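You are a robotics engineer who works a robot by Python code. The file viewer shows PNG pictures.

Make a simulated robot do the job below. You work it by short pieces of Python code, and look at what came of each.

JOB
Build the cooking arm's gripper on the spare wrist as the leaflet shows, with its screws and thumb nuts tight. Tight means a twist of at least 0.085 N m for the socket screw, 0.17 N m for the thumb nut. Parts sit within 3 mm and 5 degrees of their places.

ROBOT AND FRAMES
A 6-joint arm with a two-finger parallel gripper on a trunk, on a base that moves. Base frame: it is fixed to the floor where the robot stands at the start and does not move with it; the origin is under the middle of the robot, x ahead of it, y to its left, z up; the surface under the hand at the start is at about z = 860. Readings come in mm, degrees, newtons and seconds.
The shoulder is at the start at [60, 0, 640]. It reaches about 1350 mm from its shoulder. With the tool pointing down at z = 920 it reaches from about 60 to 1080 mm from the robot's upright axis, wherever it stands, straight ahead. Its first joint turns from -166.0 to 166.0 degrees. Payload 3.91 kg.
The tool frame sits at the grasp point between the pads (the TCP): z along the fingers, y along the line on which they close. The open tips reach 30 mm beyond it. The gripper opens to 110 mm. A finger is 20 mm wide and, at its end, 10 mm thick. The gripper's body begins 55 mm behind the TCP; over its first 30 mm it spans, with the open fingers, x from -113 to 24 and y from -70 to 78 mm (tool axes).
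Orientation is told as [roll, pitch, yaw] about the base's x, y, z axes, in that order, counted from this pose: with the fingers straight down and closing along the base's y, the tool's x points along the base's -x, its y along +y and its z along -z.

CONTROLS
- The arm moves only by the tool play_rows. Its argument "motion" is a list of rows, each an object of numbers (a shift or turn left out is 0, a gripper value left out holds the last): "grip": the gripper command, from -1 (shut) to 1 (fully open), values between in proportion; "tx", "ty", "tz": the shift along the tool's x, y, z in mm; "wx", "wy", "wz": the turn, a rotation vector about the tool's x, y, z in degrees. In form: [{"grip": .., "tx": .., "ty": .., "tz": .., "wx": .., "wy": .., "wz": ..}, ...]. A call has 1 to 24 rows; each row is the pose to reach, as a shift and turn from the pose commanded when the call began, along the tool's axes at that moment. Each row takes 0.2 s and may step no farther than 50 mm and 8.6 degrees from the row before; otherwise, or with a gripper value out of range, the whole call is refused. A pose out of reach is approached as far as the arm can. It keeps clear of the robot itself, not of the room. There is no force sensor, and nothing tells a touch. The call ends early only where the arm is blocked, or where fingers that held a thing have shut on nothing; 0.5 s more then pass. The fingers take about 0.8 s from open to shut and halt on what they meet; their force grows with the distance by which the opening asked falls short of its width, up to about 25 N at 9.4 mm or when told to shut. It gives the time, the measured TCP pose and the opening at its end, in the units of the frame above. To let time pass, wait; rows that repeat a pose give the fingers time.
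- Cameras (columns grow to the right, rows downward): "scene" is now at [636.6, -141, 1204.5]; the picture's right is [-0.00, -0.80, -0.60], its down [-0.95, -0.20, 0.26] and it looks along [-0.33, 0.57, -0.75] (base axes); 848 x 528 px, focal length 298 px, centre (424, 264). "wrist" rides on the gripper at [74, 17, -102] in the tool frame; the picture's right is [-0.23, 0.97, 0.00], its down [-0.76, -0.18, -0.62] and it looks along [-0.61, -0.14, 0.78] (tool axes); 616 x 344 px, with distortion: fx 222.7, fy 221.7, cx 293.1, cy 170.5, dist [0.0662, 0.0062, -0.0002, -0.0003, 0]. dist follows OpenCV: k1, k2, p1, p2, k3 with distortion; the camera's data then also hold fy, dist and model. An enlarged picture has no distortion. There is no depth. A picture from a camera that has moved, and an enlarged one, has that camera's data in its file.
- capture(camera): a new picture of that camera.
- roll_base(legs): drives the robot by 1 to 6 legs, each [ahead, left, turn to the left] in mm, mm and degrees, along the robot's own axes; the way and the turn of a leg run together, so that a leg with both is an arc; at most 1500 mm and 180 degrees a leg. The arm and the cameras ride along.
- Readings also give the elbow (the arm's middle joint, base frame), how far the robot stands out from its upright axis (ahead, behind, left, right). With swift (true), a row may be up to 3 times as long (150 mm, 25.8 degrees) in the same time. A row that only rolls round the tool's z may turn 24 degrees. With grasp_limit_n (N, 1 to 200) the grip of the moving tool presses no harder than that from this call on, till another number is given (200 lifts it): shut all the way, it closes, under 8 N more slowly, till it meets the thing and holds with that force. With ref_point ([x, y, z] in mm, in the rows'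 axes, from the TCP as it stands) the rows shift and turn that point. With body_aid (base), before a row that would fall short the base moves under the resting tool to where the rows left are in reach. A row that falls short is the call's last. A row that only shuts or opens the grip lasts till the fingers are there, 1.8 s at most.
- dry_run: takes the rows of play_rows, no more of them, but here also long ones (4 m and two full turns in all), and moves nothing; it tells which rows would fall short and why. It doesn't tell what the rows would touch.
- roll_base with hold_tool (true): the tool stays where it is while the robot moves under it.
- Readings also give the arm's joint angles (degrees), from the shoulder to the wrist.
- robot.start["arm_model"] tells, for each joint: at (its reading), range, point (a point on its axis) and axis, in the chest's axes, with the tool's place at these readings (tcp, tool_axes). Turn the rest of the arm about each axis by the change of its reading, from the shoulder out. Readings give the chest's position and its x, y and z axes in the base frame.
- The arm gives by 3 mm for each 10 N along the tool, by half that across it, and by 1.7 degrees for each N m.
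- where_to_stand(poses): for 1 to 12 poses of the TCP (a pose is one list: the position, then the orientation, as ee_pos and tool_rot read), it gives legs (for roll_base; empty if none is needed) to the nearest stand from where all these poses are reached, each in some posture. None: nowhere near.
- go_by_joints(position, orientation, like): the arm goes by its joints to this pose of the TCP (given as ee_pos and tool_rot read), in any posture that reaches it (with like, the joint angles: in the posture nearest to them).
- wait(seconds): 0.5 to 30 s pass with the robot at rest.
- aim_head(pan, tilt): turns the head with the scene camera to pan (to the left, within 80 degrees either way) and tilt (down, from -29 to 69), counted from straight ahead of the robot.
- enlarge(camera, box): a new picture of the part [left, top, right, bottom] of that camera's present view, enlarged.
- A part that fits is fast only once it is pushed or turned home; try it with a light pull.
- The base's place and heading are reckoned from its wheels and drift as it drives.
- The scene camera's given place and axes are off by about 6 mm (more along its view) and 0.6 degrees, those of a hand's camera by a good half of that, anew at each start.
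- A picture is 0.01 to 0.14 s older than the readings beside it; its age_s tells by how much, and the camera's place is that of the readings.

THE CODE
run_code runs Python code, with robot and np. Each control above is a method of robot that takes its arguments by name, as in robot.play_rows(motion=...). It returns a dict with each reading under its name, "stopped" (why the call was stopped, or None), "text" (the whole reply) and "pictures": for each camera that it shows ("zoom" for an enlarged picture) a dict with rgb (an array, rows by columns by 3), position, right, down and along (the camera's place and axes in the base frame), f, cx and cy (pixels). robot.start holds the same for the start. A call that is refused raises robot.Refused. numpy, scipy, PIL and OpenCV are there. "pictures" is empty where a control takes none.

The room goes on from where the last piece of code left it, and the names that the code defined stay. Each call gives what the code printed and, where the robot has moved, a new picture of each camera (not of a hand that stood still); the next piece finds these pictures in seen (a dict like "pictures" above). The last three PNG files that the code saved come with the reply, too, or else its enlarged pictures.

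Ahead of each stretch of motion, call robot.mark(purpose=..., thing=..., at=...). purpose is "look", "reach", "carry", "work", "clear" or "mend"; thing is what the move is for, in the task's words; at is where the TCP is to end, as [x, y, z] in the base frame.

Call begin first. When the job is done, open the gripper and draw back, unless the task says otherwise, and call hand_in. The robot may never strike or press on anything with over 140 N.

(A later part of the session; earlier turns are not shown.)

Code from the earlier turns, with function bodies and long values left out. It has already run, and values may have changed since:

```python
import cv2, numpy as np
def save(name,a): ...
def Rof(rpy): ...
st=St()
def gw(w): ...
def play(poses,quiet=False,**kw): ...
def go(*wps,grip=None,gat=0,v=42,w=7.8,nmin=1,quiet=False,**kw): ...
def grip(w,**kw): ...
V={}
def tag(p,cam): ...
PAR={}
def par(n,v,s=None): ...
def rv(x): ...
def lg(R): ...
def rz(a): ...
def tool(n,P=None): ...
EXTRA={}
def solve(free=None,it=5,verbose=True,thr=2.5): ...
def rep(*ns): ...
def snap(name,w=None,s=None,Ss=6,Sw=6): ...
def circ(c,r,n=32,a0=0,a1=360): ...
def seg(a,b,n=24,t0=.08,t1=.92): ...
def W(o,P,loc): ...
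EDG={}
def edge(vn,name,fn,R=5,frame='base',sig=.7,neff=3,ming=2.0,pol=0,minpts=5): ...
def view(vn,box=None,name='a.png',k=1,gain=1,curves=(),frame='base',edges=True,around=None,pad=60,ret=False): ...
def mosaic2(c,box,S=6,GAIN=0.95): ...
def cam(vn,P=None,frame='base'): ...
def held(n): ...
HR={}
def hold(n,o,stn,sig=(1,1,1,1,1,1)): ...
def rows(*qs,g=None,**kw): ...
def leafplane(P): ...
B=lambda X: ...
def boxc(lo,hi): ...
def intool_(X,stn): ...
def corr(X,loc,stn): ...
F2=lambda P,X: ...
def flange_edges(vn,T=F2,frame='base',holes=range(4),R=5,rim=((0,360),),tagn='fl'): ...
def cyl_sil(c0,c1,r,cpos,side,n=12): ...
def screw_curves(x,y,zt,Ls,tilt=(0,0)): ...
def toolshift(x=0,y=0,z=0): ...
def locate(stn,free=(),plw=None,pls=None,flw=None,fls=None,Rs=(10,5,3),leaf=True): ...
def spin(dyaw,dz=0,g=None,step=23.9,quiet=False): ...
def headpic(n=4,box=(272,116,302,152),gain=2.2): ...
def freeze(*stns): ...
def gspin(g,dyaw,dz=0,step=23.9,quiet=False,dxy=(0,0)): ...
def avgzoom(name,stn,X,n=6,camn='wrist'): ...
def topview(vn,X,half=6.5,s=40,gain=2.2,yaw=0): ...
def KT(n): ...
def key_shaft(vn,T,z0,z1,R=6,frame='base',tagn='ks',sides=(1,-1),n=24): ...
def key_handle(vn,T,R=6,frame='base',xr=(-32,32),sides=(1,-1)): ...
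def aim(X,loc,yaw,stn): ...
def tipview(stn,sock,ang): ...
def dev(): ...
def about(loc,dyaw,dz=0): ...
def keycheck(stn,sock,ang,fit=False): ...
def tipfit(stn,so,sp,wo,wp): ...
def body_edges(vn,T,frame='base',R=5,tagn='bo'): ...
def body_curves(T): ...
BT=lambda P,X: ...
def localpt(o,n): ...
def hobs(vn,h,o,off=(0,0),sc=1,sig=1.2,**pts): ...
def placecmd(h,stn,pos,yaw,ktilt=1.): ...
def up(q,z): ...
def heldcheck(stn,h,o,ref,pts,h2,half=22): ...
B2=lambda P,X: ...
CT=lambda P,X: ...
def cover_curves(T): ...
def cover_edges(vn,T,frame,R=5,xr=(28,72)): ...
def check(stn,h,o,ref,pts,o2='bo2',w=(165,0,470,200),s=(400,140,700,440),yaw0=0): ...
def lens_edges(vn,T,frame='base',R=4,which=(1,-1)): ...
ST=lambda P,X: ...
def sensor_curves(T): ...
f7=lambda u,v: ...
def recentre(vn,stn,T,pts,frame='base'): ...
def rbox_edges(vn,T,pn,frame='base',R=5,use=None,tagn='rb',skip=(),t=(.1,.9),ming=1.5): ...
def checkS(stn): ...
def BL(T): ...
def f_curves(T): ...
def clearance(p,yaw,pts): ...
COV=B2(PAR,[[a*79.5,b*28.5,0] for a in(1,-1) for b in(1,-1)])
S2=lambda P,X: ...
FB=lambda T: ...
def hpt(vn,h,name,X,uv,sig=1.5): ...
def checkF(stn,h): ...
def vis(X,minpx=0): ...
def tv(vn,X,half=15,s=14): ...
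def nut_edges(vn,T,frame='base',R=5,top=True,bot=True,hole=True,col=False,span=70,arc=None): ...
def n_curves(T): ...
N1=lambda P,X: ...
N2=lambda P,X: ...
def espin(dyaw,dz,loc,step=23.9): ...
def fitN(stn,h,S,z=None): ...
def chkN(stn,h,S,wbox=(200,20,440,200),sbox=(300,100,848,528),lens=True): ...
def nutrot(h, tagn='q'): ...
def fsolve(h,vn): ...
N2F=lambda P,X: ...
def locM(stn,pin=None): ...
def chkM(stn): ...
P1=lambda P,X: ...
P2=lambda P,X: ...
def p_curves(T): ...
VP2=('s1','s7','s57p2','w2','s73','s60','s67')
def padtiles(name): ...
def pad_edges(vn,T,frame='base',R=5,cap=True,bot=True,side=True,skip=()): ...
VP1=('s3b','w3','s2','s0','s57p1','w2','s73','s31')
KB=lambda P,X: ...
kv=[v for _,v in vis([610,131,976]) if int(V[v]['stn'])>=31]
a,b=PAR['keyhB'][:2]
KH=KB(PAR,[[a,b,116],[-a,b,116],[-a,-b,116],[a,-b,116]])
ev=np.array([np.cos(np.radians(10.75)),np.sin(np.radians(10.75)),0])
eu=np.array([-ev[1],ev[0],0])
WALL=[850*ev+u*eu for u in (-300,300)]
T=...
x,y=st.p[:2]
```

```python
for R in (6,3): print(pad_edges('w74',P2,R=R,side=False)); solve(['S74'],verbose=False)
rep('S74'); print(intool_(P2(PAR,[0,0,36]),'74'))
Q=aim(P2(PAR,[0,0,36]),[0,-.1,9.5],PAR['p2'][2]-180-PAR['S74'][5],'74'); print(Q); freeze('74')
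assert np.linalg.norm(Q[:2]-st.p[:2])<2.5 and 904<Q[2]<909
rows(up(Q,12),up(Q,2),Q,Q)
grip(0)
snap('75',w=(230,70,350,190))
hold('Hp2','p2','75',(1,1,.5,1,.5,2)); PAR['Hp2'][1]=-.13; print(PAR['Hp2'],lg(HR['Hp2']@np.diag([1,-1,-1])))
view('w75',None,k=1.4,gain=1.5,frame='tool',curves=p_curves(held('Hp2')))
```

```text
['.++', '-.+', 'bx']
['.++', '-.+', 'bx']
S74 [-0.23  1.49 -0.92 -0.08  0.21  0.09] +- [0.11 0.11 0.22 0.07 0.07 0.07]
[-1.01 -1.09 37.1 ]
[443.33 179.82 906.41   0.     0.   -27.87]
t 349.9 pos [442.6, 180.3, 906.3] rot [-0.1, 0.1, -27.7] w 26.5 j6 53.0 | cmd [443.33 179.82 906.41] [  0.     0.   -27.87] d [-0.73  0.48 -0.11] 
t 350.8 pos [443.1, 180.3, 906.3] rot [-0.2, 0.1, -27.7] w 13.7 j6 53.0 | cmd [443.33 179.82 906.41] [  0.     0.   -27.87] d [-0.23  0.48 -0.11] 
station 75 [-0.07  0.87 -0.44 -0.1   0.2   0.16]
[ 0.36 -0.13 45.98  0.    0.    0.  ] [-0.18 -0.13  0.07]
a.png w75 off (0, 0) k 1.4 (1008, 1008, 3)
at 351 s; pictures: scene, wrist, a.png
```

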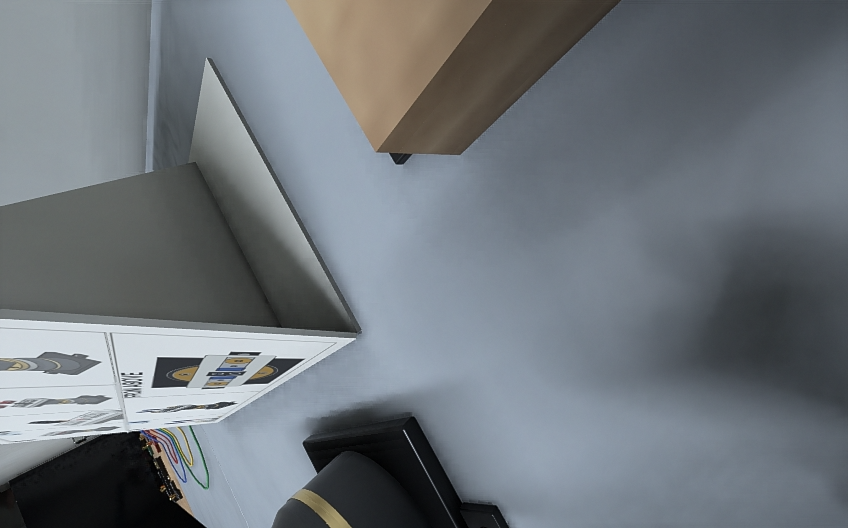

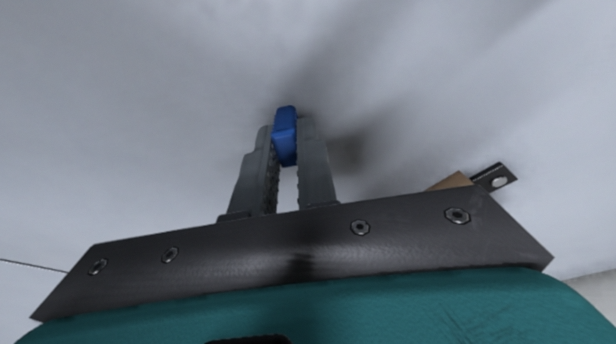

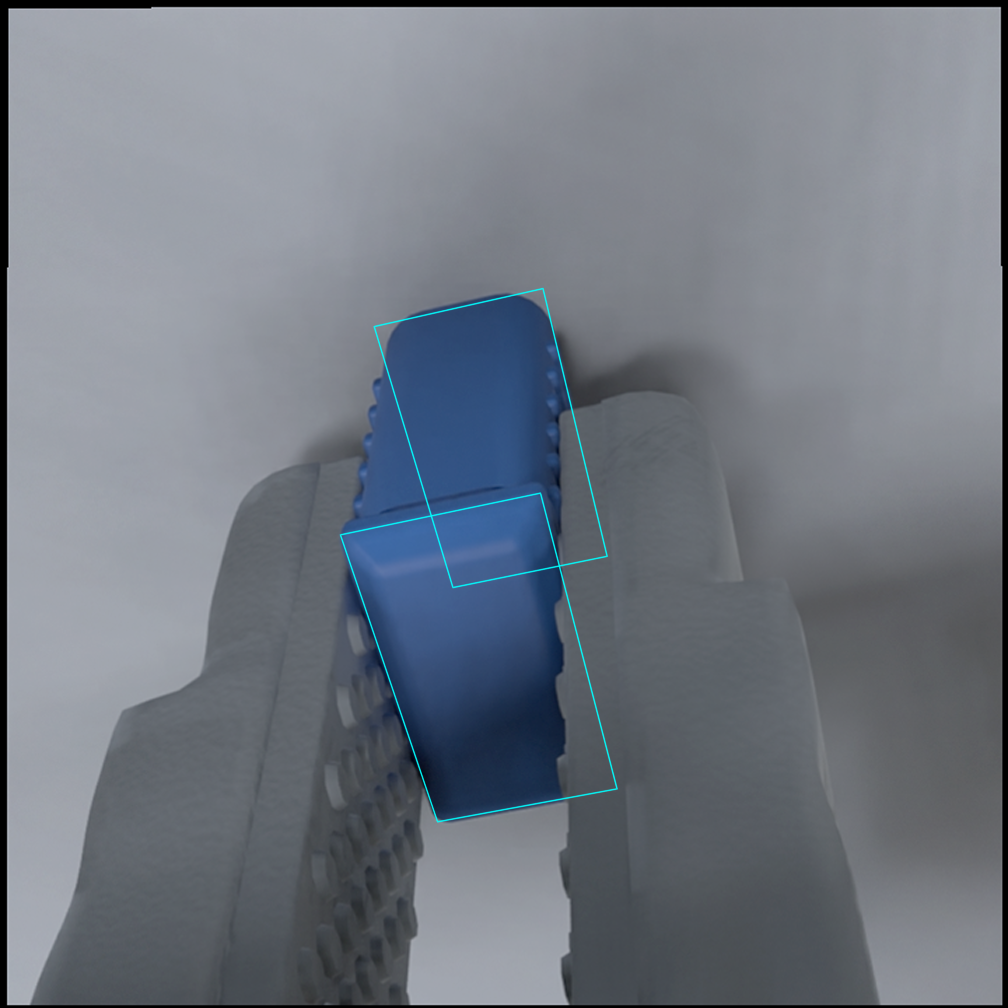

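```python
freeze('75')
yw=PAR['bo2'][2]-90
H=B2(PAR,[21.5,0,140.1+7])-Rof([0,0,yw])@PAR['Hp2'][:3]; print(H,yw)
robot.mark(purpose='carry',thing='pad',at=[float(H[0]),float(H[1]),float(H[2]-39)])
go([st.p[0]-3,st.p[1]+1,1000,-26],[424,240,1125,-10],[398,345,1166,6],[H[0]+1,H[1]-5,1158,yw],[H[0],H[1]-.8,H[2],yw])
snap('76',w=(170,0,410,190),s=(0,0,848,528),Ss=3)
locate('76')
par('g2',[35.9,0,0,65.9],[.6,.6,1.5,.15]); par('g1',[-35.9,0,180,65.9],[.6,.6,1.5,.15])
def GF(n): return lambda P,X:B2(P,np.array(X,float)@rz(P[n][2]).T+[P[n][0],P[n][1],P[n][3]])
G1,G2=GF('g1'),GF('g2')
view('w76',None,'a.png',gain=1.3,curves=f_curves(G1)+f_curves(G2))
```

```text
[ 386.15  412.1  1145.22] 10.840899348295338
t 353.9 pos [385.8, 414.0, 1145.2] rot [0.1, 0.1, 10.7] w 13.7 j6 41.3 | cmd [ 386.15  411.3  1145.22] [ 0.    0.   10.84] d [-0.35  2.7  -0.02] 
station 76 [-0.45  2.69 -0.01  0.07  0.07 -0.19]
rms 0.22 bad: []
S76 [-0.21  2.94 -0.21  0.08  0.   -0.2 ] +- [0.2  0.18 0.13 0.04 0.04 0.03]
a.png w76 off (0, 0) k 1 (1140, 1440, 3)
at 354 s; pictures: scene, wrist, a.png
```

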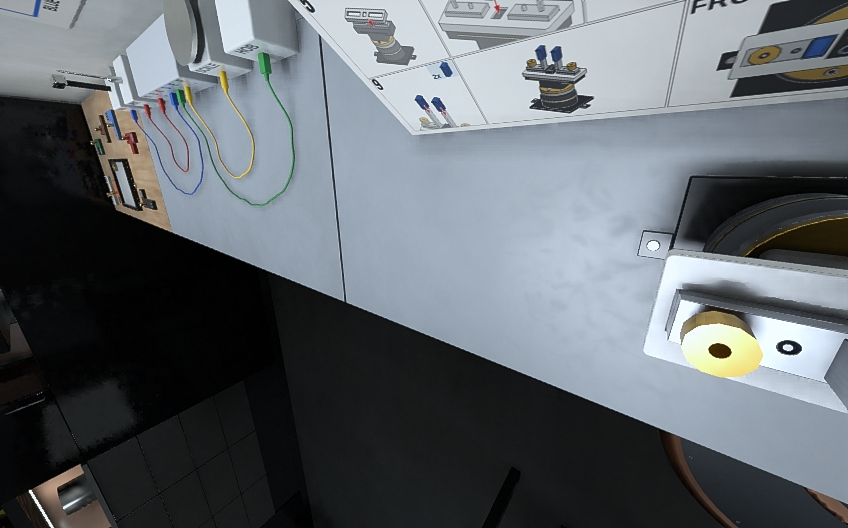

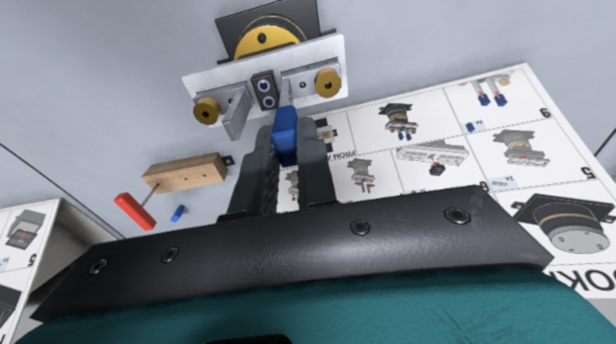

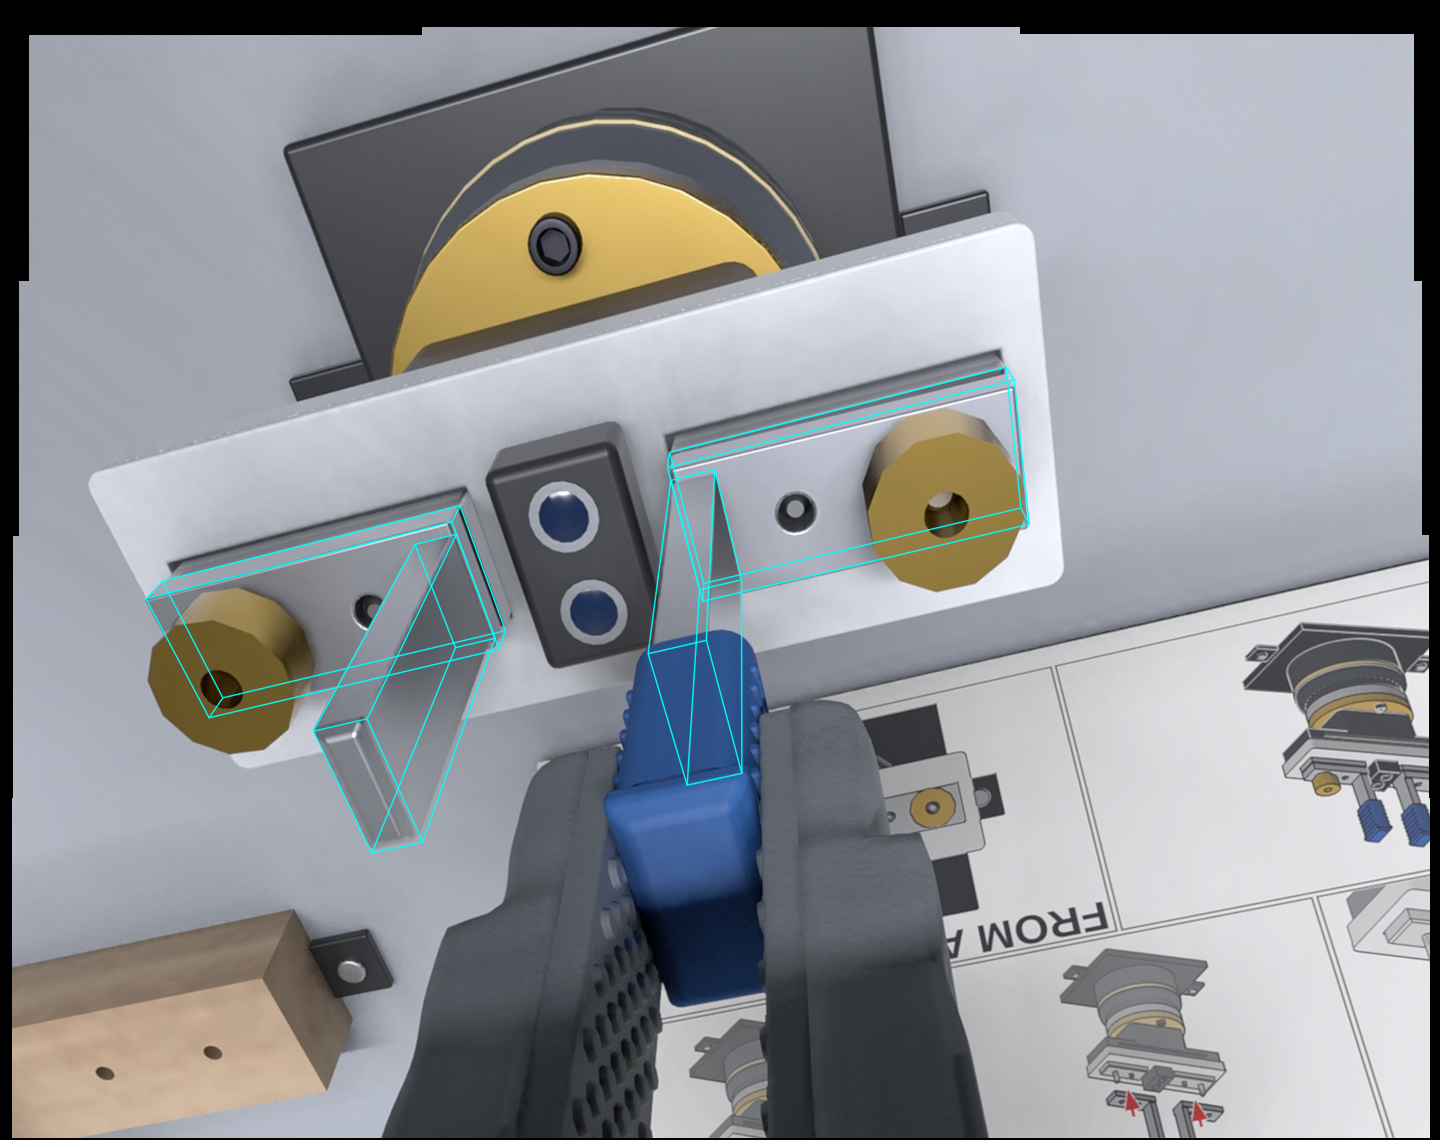

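```python
for R in (6,3):
    lens_edges('w76',S2,R=R); nut_edges('w76',N2F,R=R,span=50); nut_edges('s76',N2F,R=R,bot=False); solve(['S76'])
rep('S76')
for R in (8,4,3):
    a=rbox_edges('w76',BL(G2),'blb',R=R,use={u:(.08,.85) for u in('++.','+-.','-+.','--.')},tagn='b2')
    b=rbox_edges('w76',BL(G1),'blb',R=R,skip=('.+-','.--','+.-','-.-'),tagn='b1')
    c_=rbox_edges('s69',BL(G2),'blb',R=3*R,skip=('.+-','.--','+.-','-.-'),tagn='b2')
    d_=rbox_edges('s76',FB(G2),'ftb',R=R,use=('.++','.-+','+.+'),tagn='f2')
    for vn in ('w76','s76'): edge(vn,'ph2',lambda P:G2(P,circ([0,0,8],3.3,24)),R)
    solve(['g1','g2'])
print(a,b,c_,d_); rep('g1'); rep('g2')
Tp=held('Hp2')
for R in (5,3):
    e=rbox_edges('w76',Tp,'pc','tool',R,use={'-.+':(.5,.95),'+.+':(.5,.95)},tagn='pc')
    for s in (1,-1):
        if Tp(PAR,[s*12,0,0])[0]>0: edge('w76','pbx',lambda P,s=s:Tp(P,seg([s*12.5,-3,0],[s*12.5,3,0],10,0,1)),R,'frame')
print(e)
view('w76',(450,380,950,1050),'a.png',k=1.8,gain=1.3)
view('s69',(1750,400,2544,1300),'b.png',k=.9)
```

```text
rms 1.75 bad: []
rms 0.84 bad: []
S76 [-0.49  2.84 -0.04  0.1  -0.04 -0.22] +- [0.04 0.05 0.05 0.02 0.01 0.02]
rms 3.66 bad: [(('e', 's69', 'b2+-.'), np.float64(3.9))]
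rms 2.23 bad: [(('e', 's69', 'b2+-.'), np.float64(3.8))]
rms 1.91 bad: [(('e', 's69', 'b2+-.'), np.float64(2.8))]
['-+.'] ['.++', '+.+', '-+.', '+-.'] ['.++', '-.+', '+-.', '++.'] ['.++']
g1 [-36.3    0.25 180.78  65.94] +- [0.08 0.15 0.45 0.15]
g2 [36.01 -0.4  -0.72 65.5 ] +- [0.03 0.05 0.16 0.05]
['-.+']
a.png w76 off (450, 380) k 1.8 (1206, 900, 3)
b.png s69 off (1750, 400) k 0.9 (810, 715, 3)
at 354 s; pictures: a.png, b.png
```

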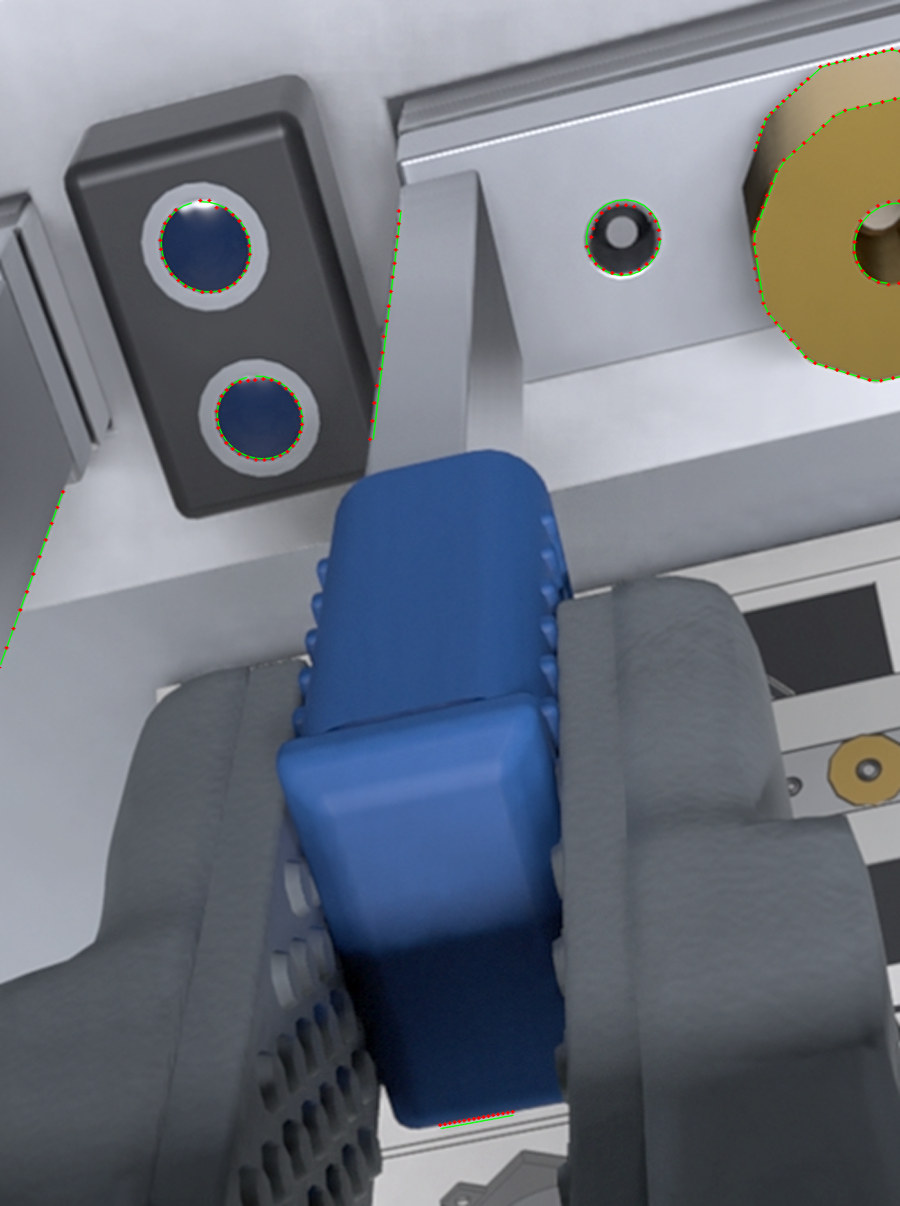

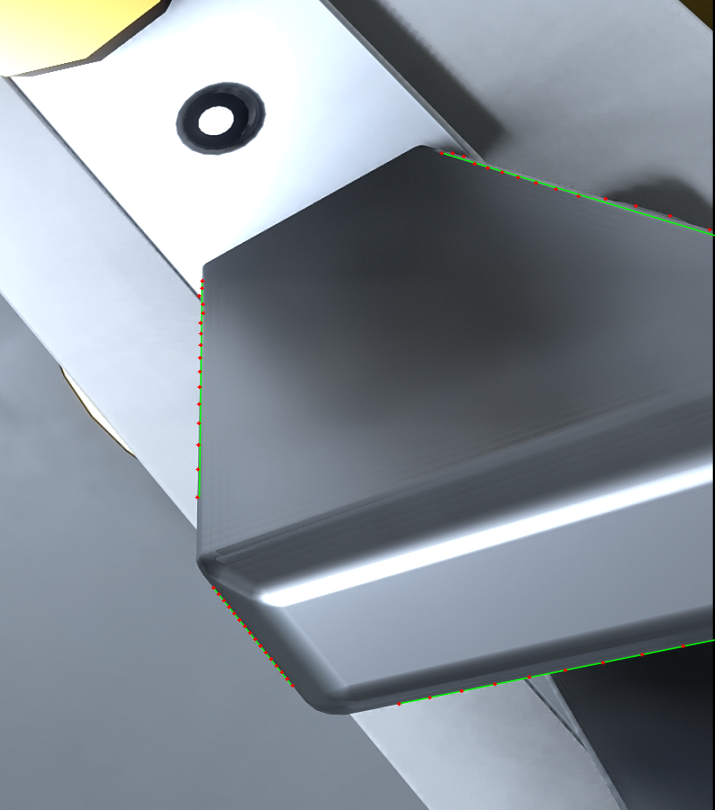

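```python
for R in (5,3):
    e=rbox_edges('w76',Tp,'pc','tool',R,use={'-.+':(.4,.95),'+.+':(.4,.95)},tagn='pc')
    e+=rbox_edges('w76',Tp,'pb','tool',R,use={u:(0,.1) for u in('++.','--.','+-.','-+.')},tagn='pb')
    for s in (1,-1):
        if Tp(PAR,[s*12,0,0])[0]>0:
            def fn(P,s=s):
                r=P['pb'][4]; return Tp(P,np.r_[circ([12.5-r,-7+r,0],r,8,-75,0),seg([12.5,-7+r,0],[12.5,7-r,0],8,0,.9),circ([12.5-r,7-r,0],r,7,0,55)]*[s,s,1])
            edge('w76','pbx',fn,R,'tool',neff=8)
    solve(['Hp2'])
print(e); rep('Hp2')
view('w76',(550,580,850,1050),'a.png',k=2.4,gain=1.3,frame='tool',curves=p_curves(Tp))
BT2=BL(G2)(PAR,[0,0,74.16]); print(BT2,intool_(BT2,'76'))
p,R=tool('76'); Rh=R@rv(PAR['Hp2'][3:])@HR['Hp2']; ya=np.degrees(np.arctan2(Rh[1,0],Rh[0,0])); print(ya)
yt=PAR['bo2'][2]+PAR['g2'][2]+90; yt+=180*np.round((ya-yt)/180)
QP=placecmd('Hp2','76',BT2,yt,.6); print(QP,st.p,st.rpy)
```

```text
rms 0.28 bad: []
rms 0.45 bad: []
['-.+', '++.']
Hp2 [ 0.86 -0.06 45.79  0.05  0.21  0.24] +- [0.12 0.13 0.35 0.88 0.35 0.85]
a.png w76 off (550, 580) k 2.4 (1128, 720, 3)
[ 386.02  411.99 1091.8 ] [ 0.08 -2.26 53.38]
-169.68534590476284
[ 387.29  409.39 1137.63   -0.13   -0.02   10.65] [ 386.15  411.3  1145.22] [ 0.    0.   10.84]
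at 354 s; pictures: a.png
```

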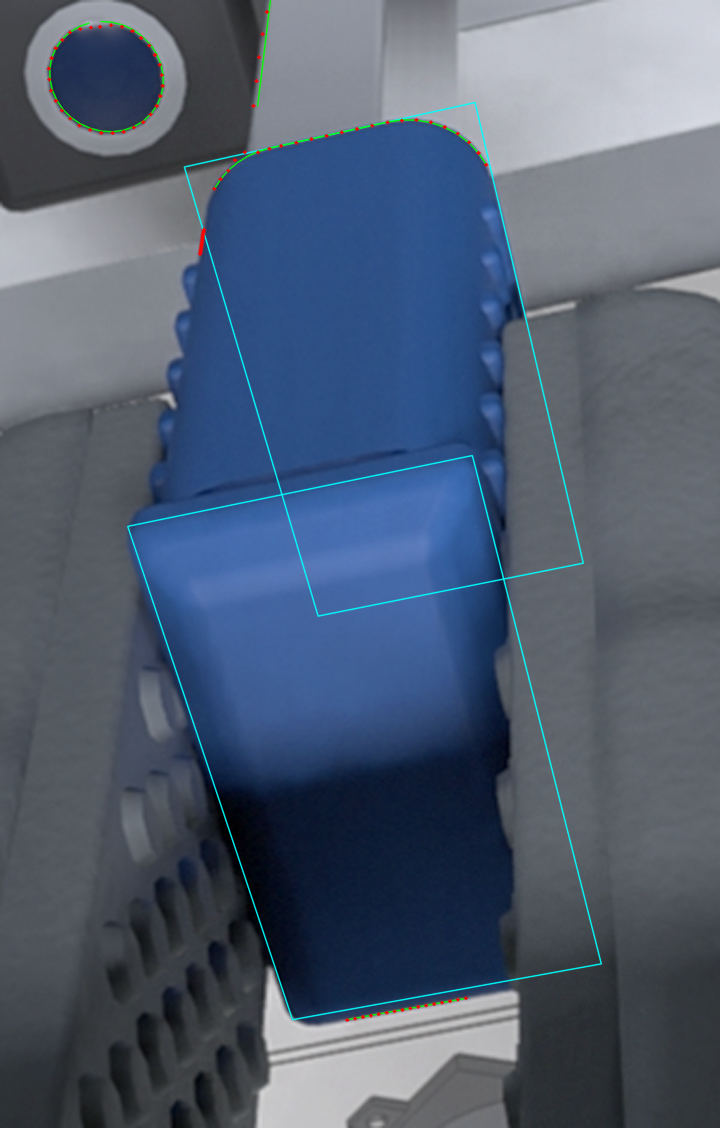

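```python
freeze('76'); QP[1]+=.3
rows(*[up(QP,z) for z in (5,2.5,1,-.5,-2,-3.5,-5,-5)]); print(dev())
def fitP(vn,h,R0=(10,5,3)):
    Tp=held(h)
    for k in [k for k in EXTRA if k[0]=='e' and k[2][:2] in('pc','pb') and EDG[k][1]!='base']: EXTRA.pop(k)
    for R in R0:
        rbox_edges(vn,Tp,'pc','tool',R,use={'-.+':(.4,.95),'+.+':(.4,.95)},tagn='pc')
        for s in (1,-1):
            if Tp(PAR,[s*12,0,0])[0]>0:
                def fn(P,s=s):
                    r=P['pb'][4]; return Tp(P,np.r_[circ([12.5-r,-7+r,0],r,8,-75,0),seg([12.5,-7+r,0],[12.5,7-r,0],8,0,.9),circ([12.5-r,7-r,0],r,7,0,55)]*[s,s,1])
                edge(vn,'pbx',fn,R,'tool',neff=8)
        solve([h],verbose=False)
    rep(h)
def chkP(stn,h,BT):
    snap(stn,w=(170,0,410,190),s=(300,0,848,528),Ss=3); locate(stn)
    for R in (6,3): lens_edges('w'+stn,S2,R=R); nut_edges('w'+stn,N2F,R=R,span=50); nut_edges('s'+stn,N2F,R=R,bot=False); solve(['S'+stn],verbose=False)
    rep('S'+stn); par(h,PAR[h],(.3,.3,2,.7,.7,1)); fitP('w'+stn,h); s=intool_(BT,stn); print('blade top in tool',s,'depth',PAR[h][2]-s[2]); freeze(stn)
    view('w'+stn,(450,480,950,1080),'a.png',k=1.5,gain=1.3,frame='tool',curves=p_curves(held(h)))
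chkP('77','Hp2',BT2)
```

```text
t 355.7 pos [387.2, 411.5, 1132.1] rot [0.0, 0.1, 10.7] w 13.7 j6 41.0 | cmd [ 387.29  409.69 1132.63] [-0.13 -0.02 10.65] d [-0.09  1.81 -0.53] 
[-0.61  2.17 -0.94  0.15  0.07  0.02]
station 77 [-0.63  2.13 -0.96  0.15  0.07  0.02]
rms 0.94 bad: []
S77 [-0.36  2.54 -1.35  0.18  0.03 -0.  ] +- [0.2  0.18 0.14 0.04 0.05 0.03]
S77 [-0.51  2.53 -1.11  0.18  0.02 -0.03] +- [0.04 0.04 0.05 0.02 0.01 0.02]
Hp2 [ 0.92 -0.1  45.71  0.04  0.25  0.49] +- [0.17 0.11 0.55 0.66 0.54 0.68]
blade top in tool [ 0.8  -0.11 39.73] depth 5.980433917740477
a.png w77 off (450, 480) k 1.5 (900, 750, 3)
at 356 s; pictures: scene, wrist, a.png
```

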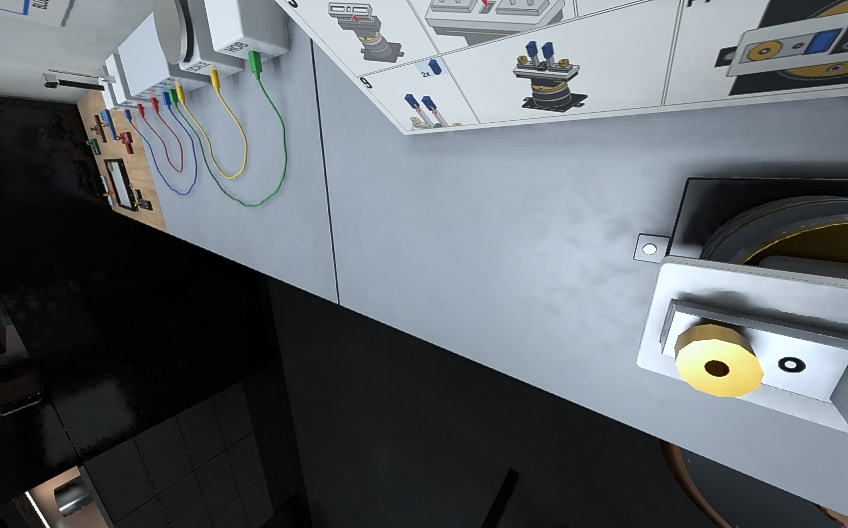

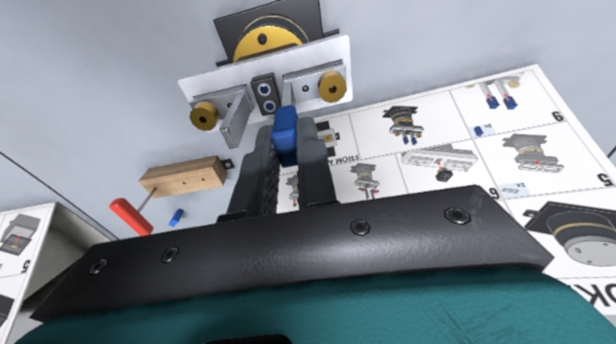

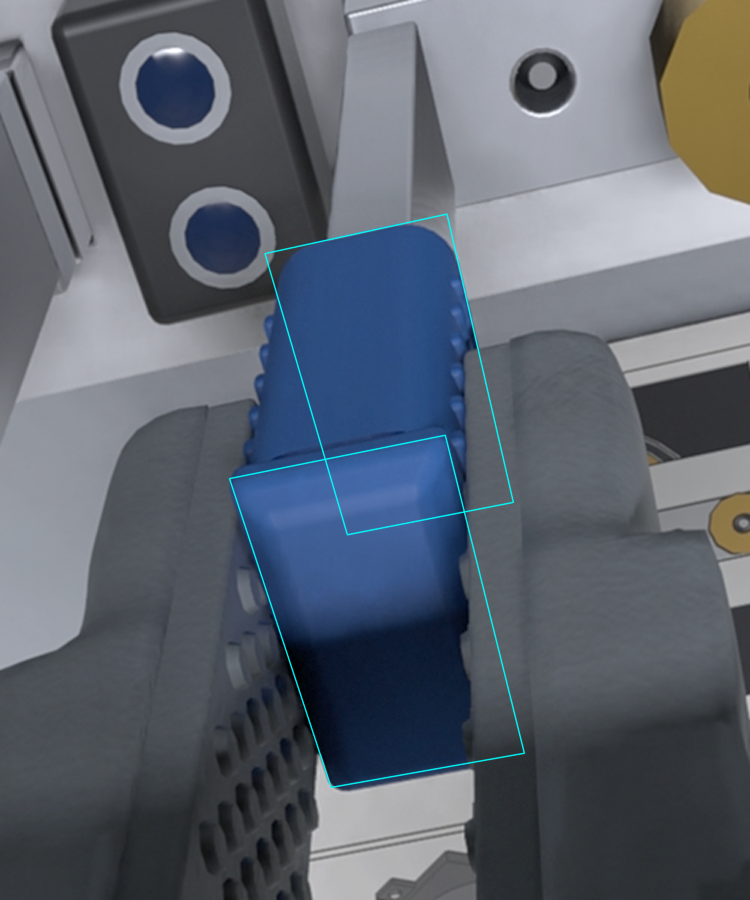

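```python
robot.mark(purpose='work',thing='pad',at=[float(QP[0]),float(QP[1]),float(QP[2]-32)])
rows(*[up(QP,z) for z in (-11,-17,-23,-27,-30,-33,-36,-36,-36)]); print(dev())
chkP('78','Hp2',BT2)
```

```text
t 357.6 pos [387.1, 411.8, 1108.2] rot [0.0, 0.2, 10.7] w 13.7 j6 41.0 | cmd [ 387.29  409.69 1101.63] [-0.13 -0.02 10.65] d [-0.19  2.11  6.57] 
[-0.55  2.42  5.64  0.1   0.15 -0.01]
station 78 [-0.57  2.41  5.64  0.1   0.15 -0.01]
rms 1.87 bad: []
S78 [-0.33  2.45  5.43  0.08  0.1  -0.04] +- [0.19 0.17 0.14 0.04 0.05 0.03]
S78 [-0.53  2.4   5.63  0.09  0.08 -0.07] +- [0.03 0.03 0.04 0.02 0.01 0.02]
Hp2 [ 1.   -0.07 45.52  0.05  0.35  0.68] +- [0.17 0.11 0.54 0.66 0.54 0.69]
blade top in tool [ 0.73  0.05 15.46] depth 30.058962365214345
a.png w78 off (450, 480) k 1.5 (900, 750, 3)
at 358 s; pictures: scene, wrist, a.png
```

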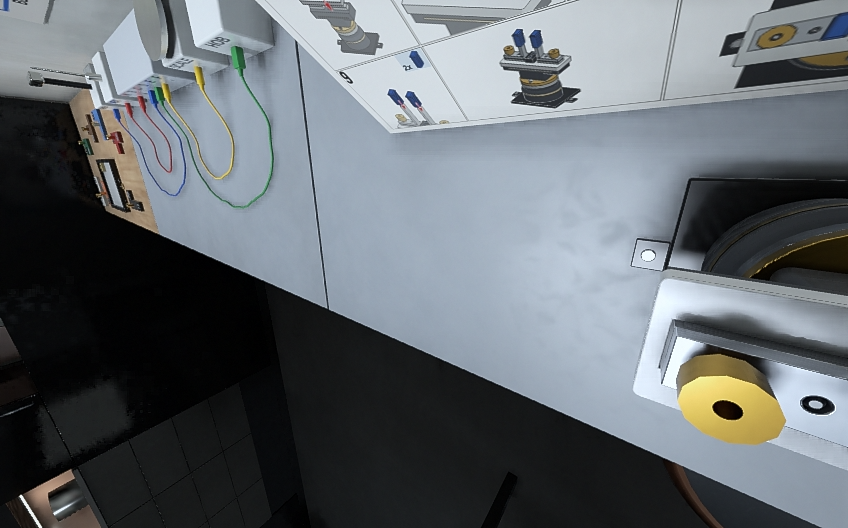

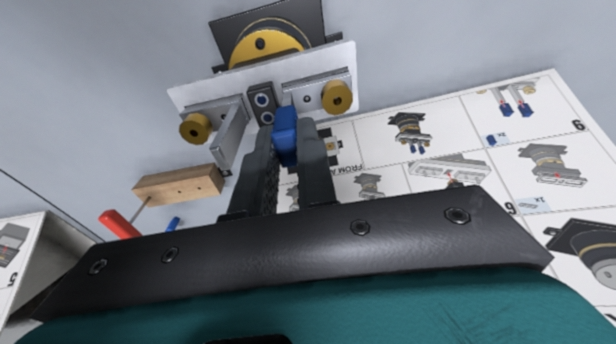

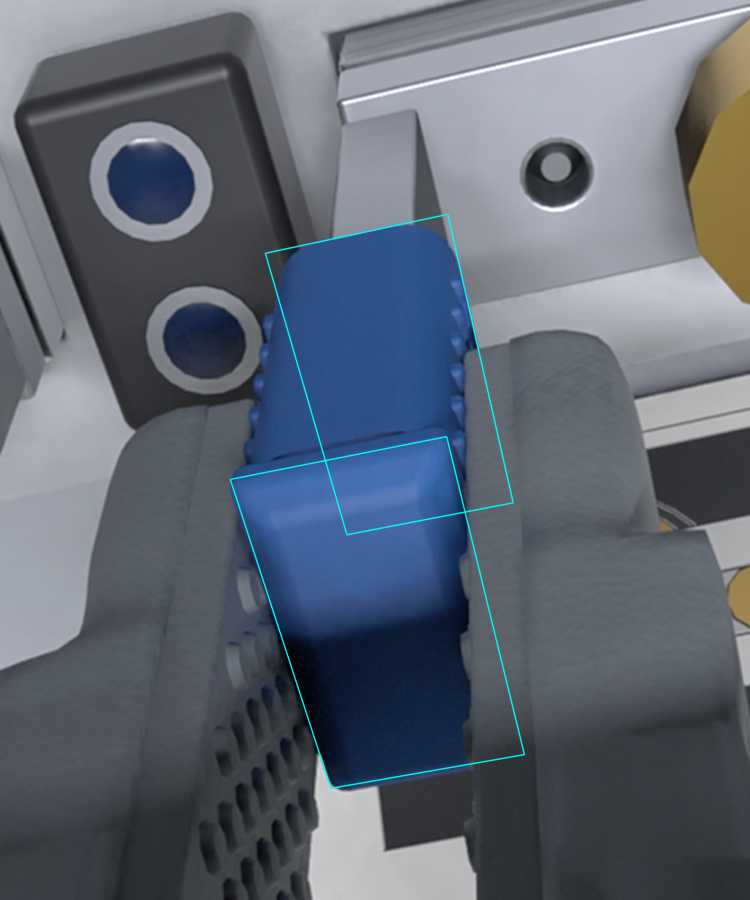

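```python
rows(*[up(QP,z) for z in (-38,-40,-40,-40)]); print(dev())
chkP('79','Hp2',BT2)
view('s3b',name='b.png',k=1.2,gain=1.4,edges=False,curves=[P1(PAR,[[a*12.5,b*7,z] for a,b in((1,1),(-1,1),(-1,-1),(1,-1),(1,1))]) for z in (30,32)])
```

```text
t 358.5 pos [387.1, 411.7, 1108.2] rot [0.2, 0.1, 10.7] w 13.7 j6 41.0 | cmd [ 387.29  409.69 1097.63] [-0.13 -0.02 10.65] d [-0.19  2.01 10.57] 
[-0.25  2.08  9.7   0.32  0.1  -0.04]
station 79 [-0.28  2.1   9.69  0.32  0.1  -0.03]
rms 1.56 bad: []
S79 [-0.26  2.32  9.39  0.29  0.08 -0.04] +- [0.19 0.17 0.14 0.04 0.05 0.03]
S79 [-0.53  2.32  9.59  0.3   0.05 -0.08] +- [0.03 0.03 0.04 0.02 0.01 0.02]
Hp2 [ 1.08 -0.14 45.39  0.09  0.37  0.64] +- [0.17 0.11 0.54 0.66 0.55 0.69]
blade top in tool [ 0.73  0.07 15.42] depth 29.964231001411846
a.png w79 off (450, 480) k 1.5 (900, 750, 3)
b.png s3b off (0, 0) k 1.2 (720, 1152, 3)
at 359 s; pictures: scene, wrist, a.png, b.png
```

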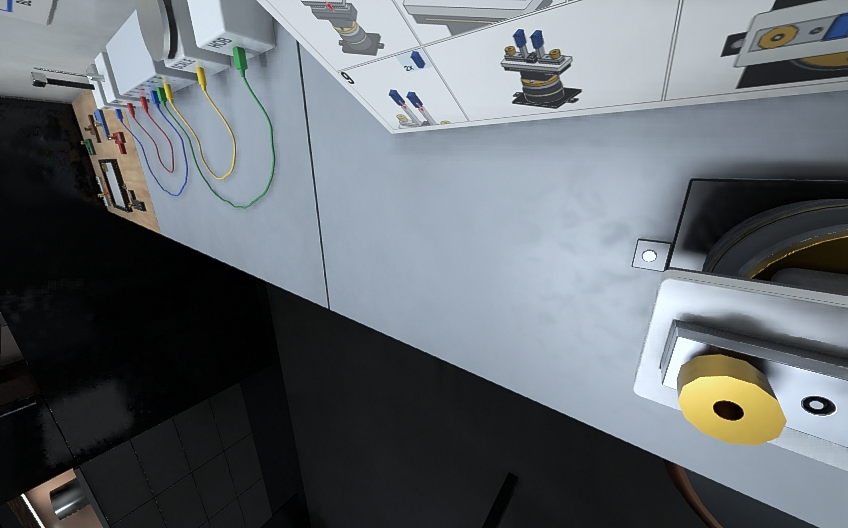

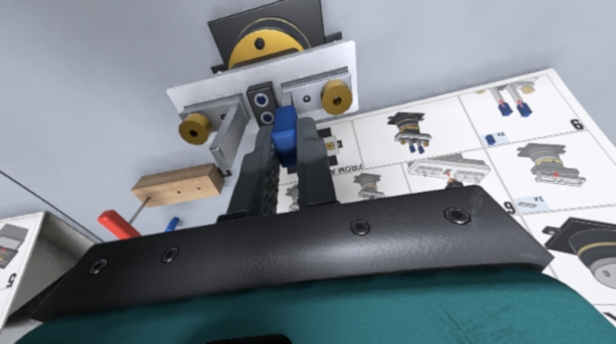

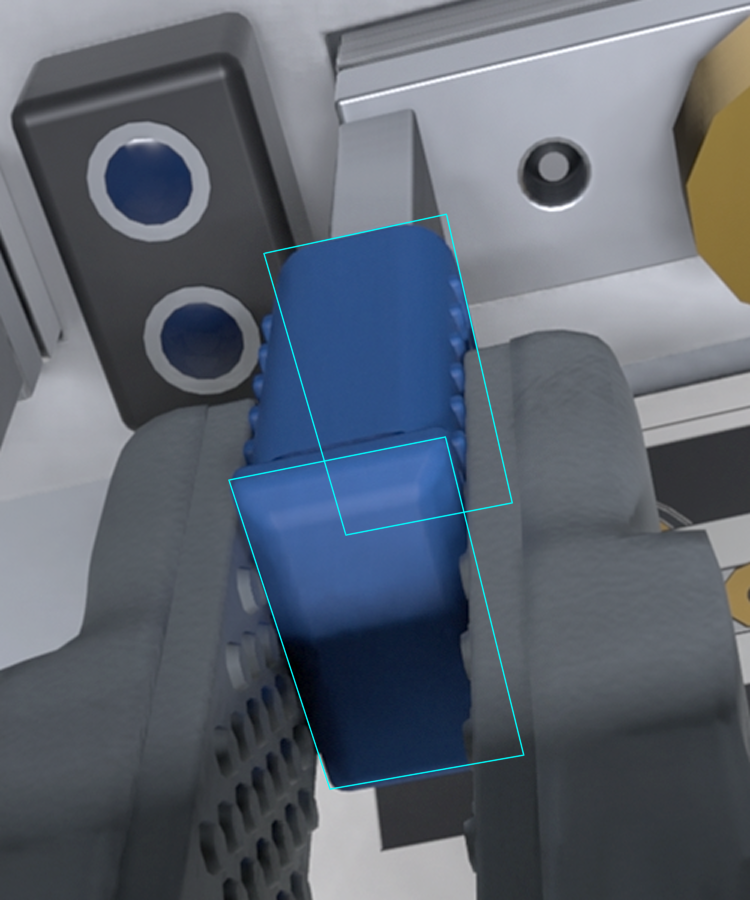

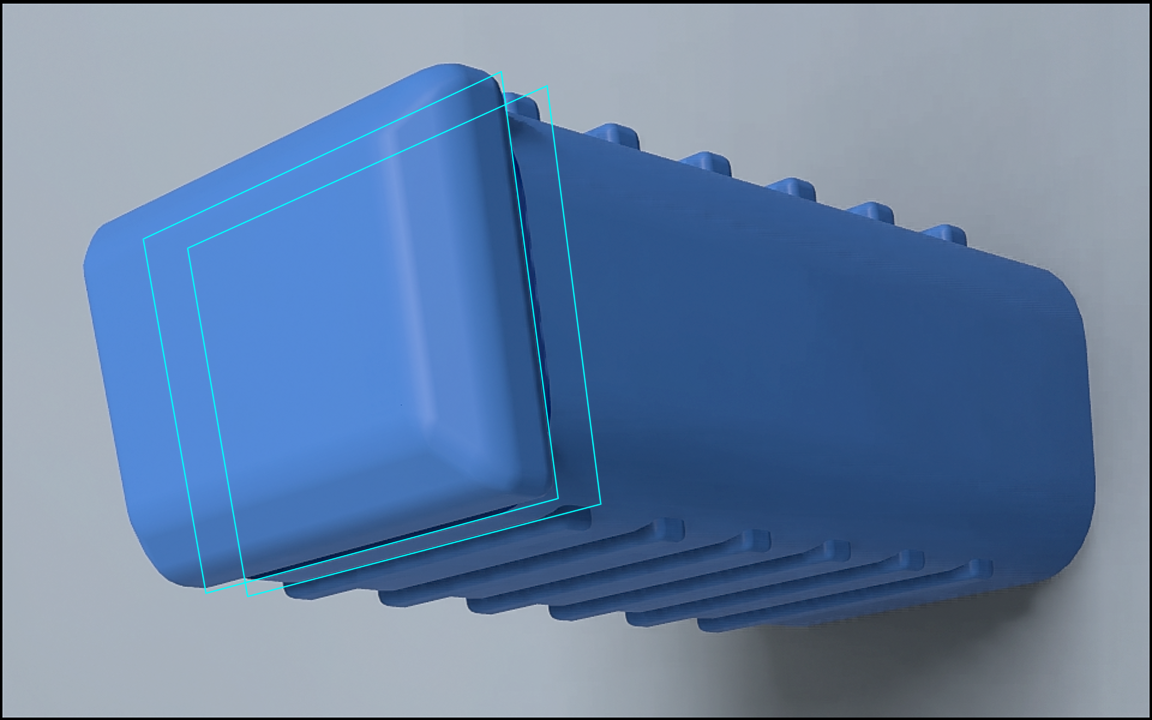

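```python
rows(*[up(QP,z) for z in (-33,-28.5,-27.6,-27.6,-27.6)]); print(dev())
chkP('80','Hp2',BT2)
```

```text
t 359.6 pos [386.8, 413.2, 1109.9] rot [0.0, 0.1, 10.6] w 13.7 j6 41.0 | cmd [ 387.29  409.69 1110.03] [-0.13 -0.02 10.65] d [-0.49  3.51 -0.13] 
[-0.33  2.61 -0.41  0.06  0.14 -0.05]
station 80 [-0.32  2.65 -0.36  0.06  0.14 -0.05]
rms 2.73 bad: []
S80 [ 0.    2.47 -0.34  0.04  0.07 -0.07] +- [0.2  0.17 0.13 0.04 0.05 0.03]
S80 [-0.18  2.3  -0.16  0.08  0.06 -0.08] +- [0.03 0.03 0.04 0.02 0.01 0.02]
Hp2 [ 1.11 -0.13 45.31  0.05  0.31  1.  ] +- [0.17 0.11 0.54 0.66 0.54 0.69]
blade top in tool [ 1.06  0.21 18.07] depth 27.233148703945123
a.png w80 off (450, 480) k 1.5 (900, 750, 3)
at 360 s; pictures: scene, wrist, a.png
```

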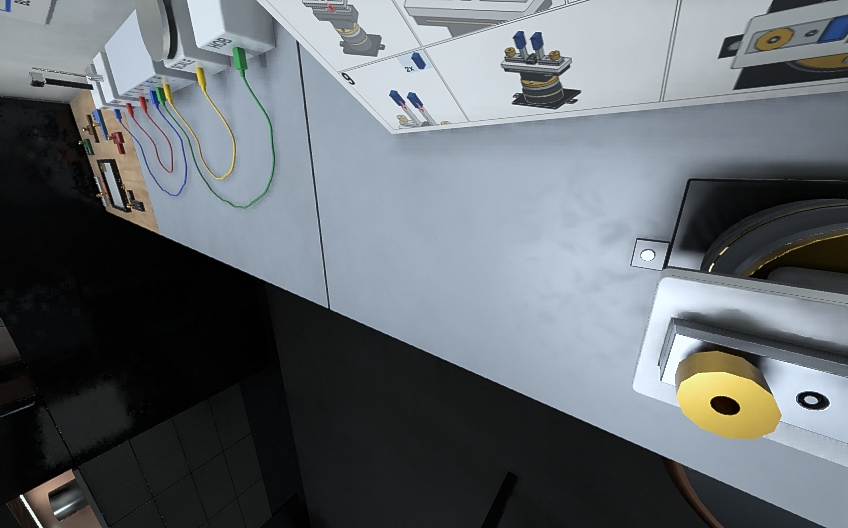

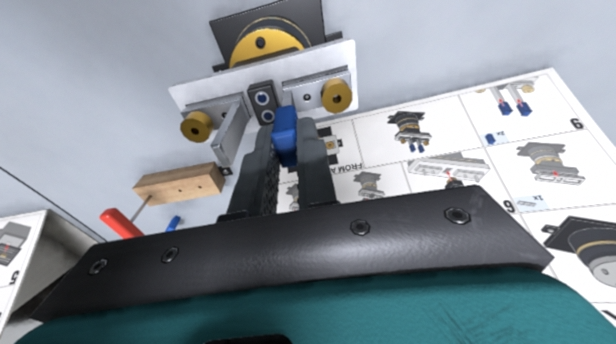

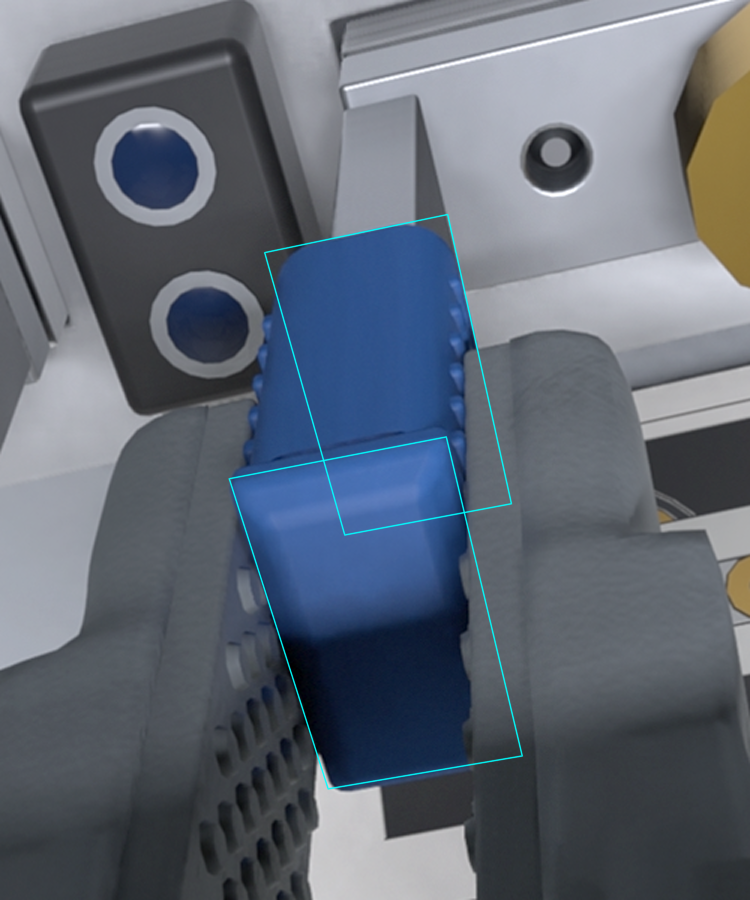

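```python
print(PAR['leaf'])
V['s80L']=tag(mosaic2('scene',(470,15,590,115),6),'scene'); V['s80L']['stn']='80'
V['w80L']=tag(mosaic2('wrist',(360,110,540,200),6),'wrist'); V['w80L']['stn']='80'
view('s58',(560,900,1140,1440),'a.png',k=2,edges=False)
view('s80L',None,'b.png',k=1.6,edges=False)
```

```text
[570.59  11.19  30.04]
a.png s58 off (560, 900) k 2 (1080, 1160, 3)
b.png s80L off (0, 0) k 1.6 (960, 1355, 3)
at 360 s; pictures: a.png, b.png
```

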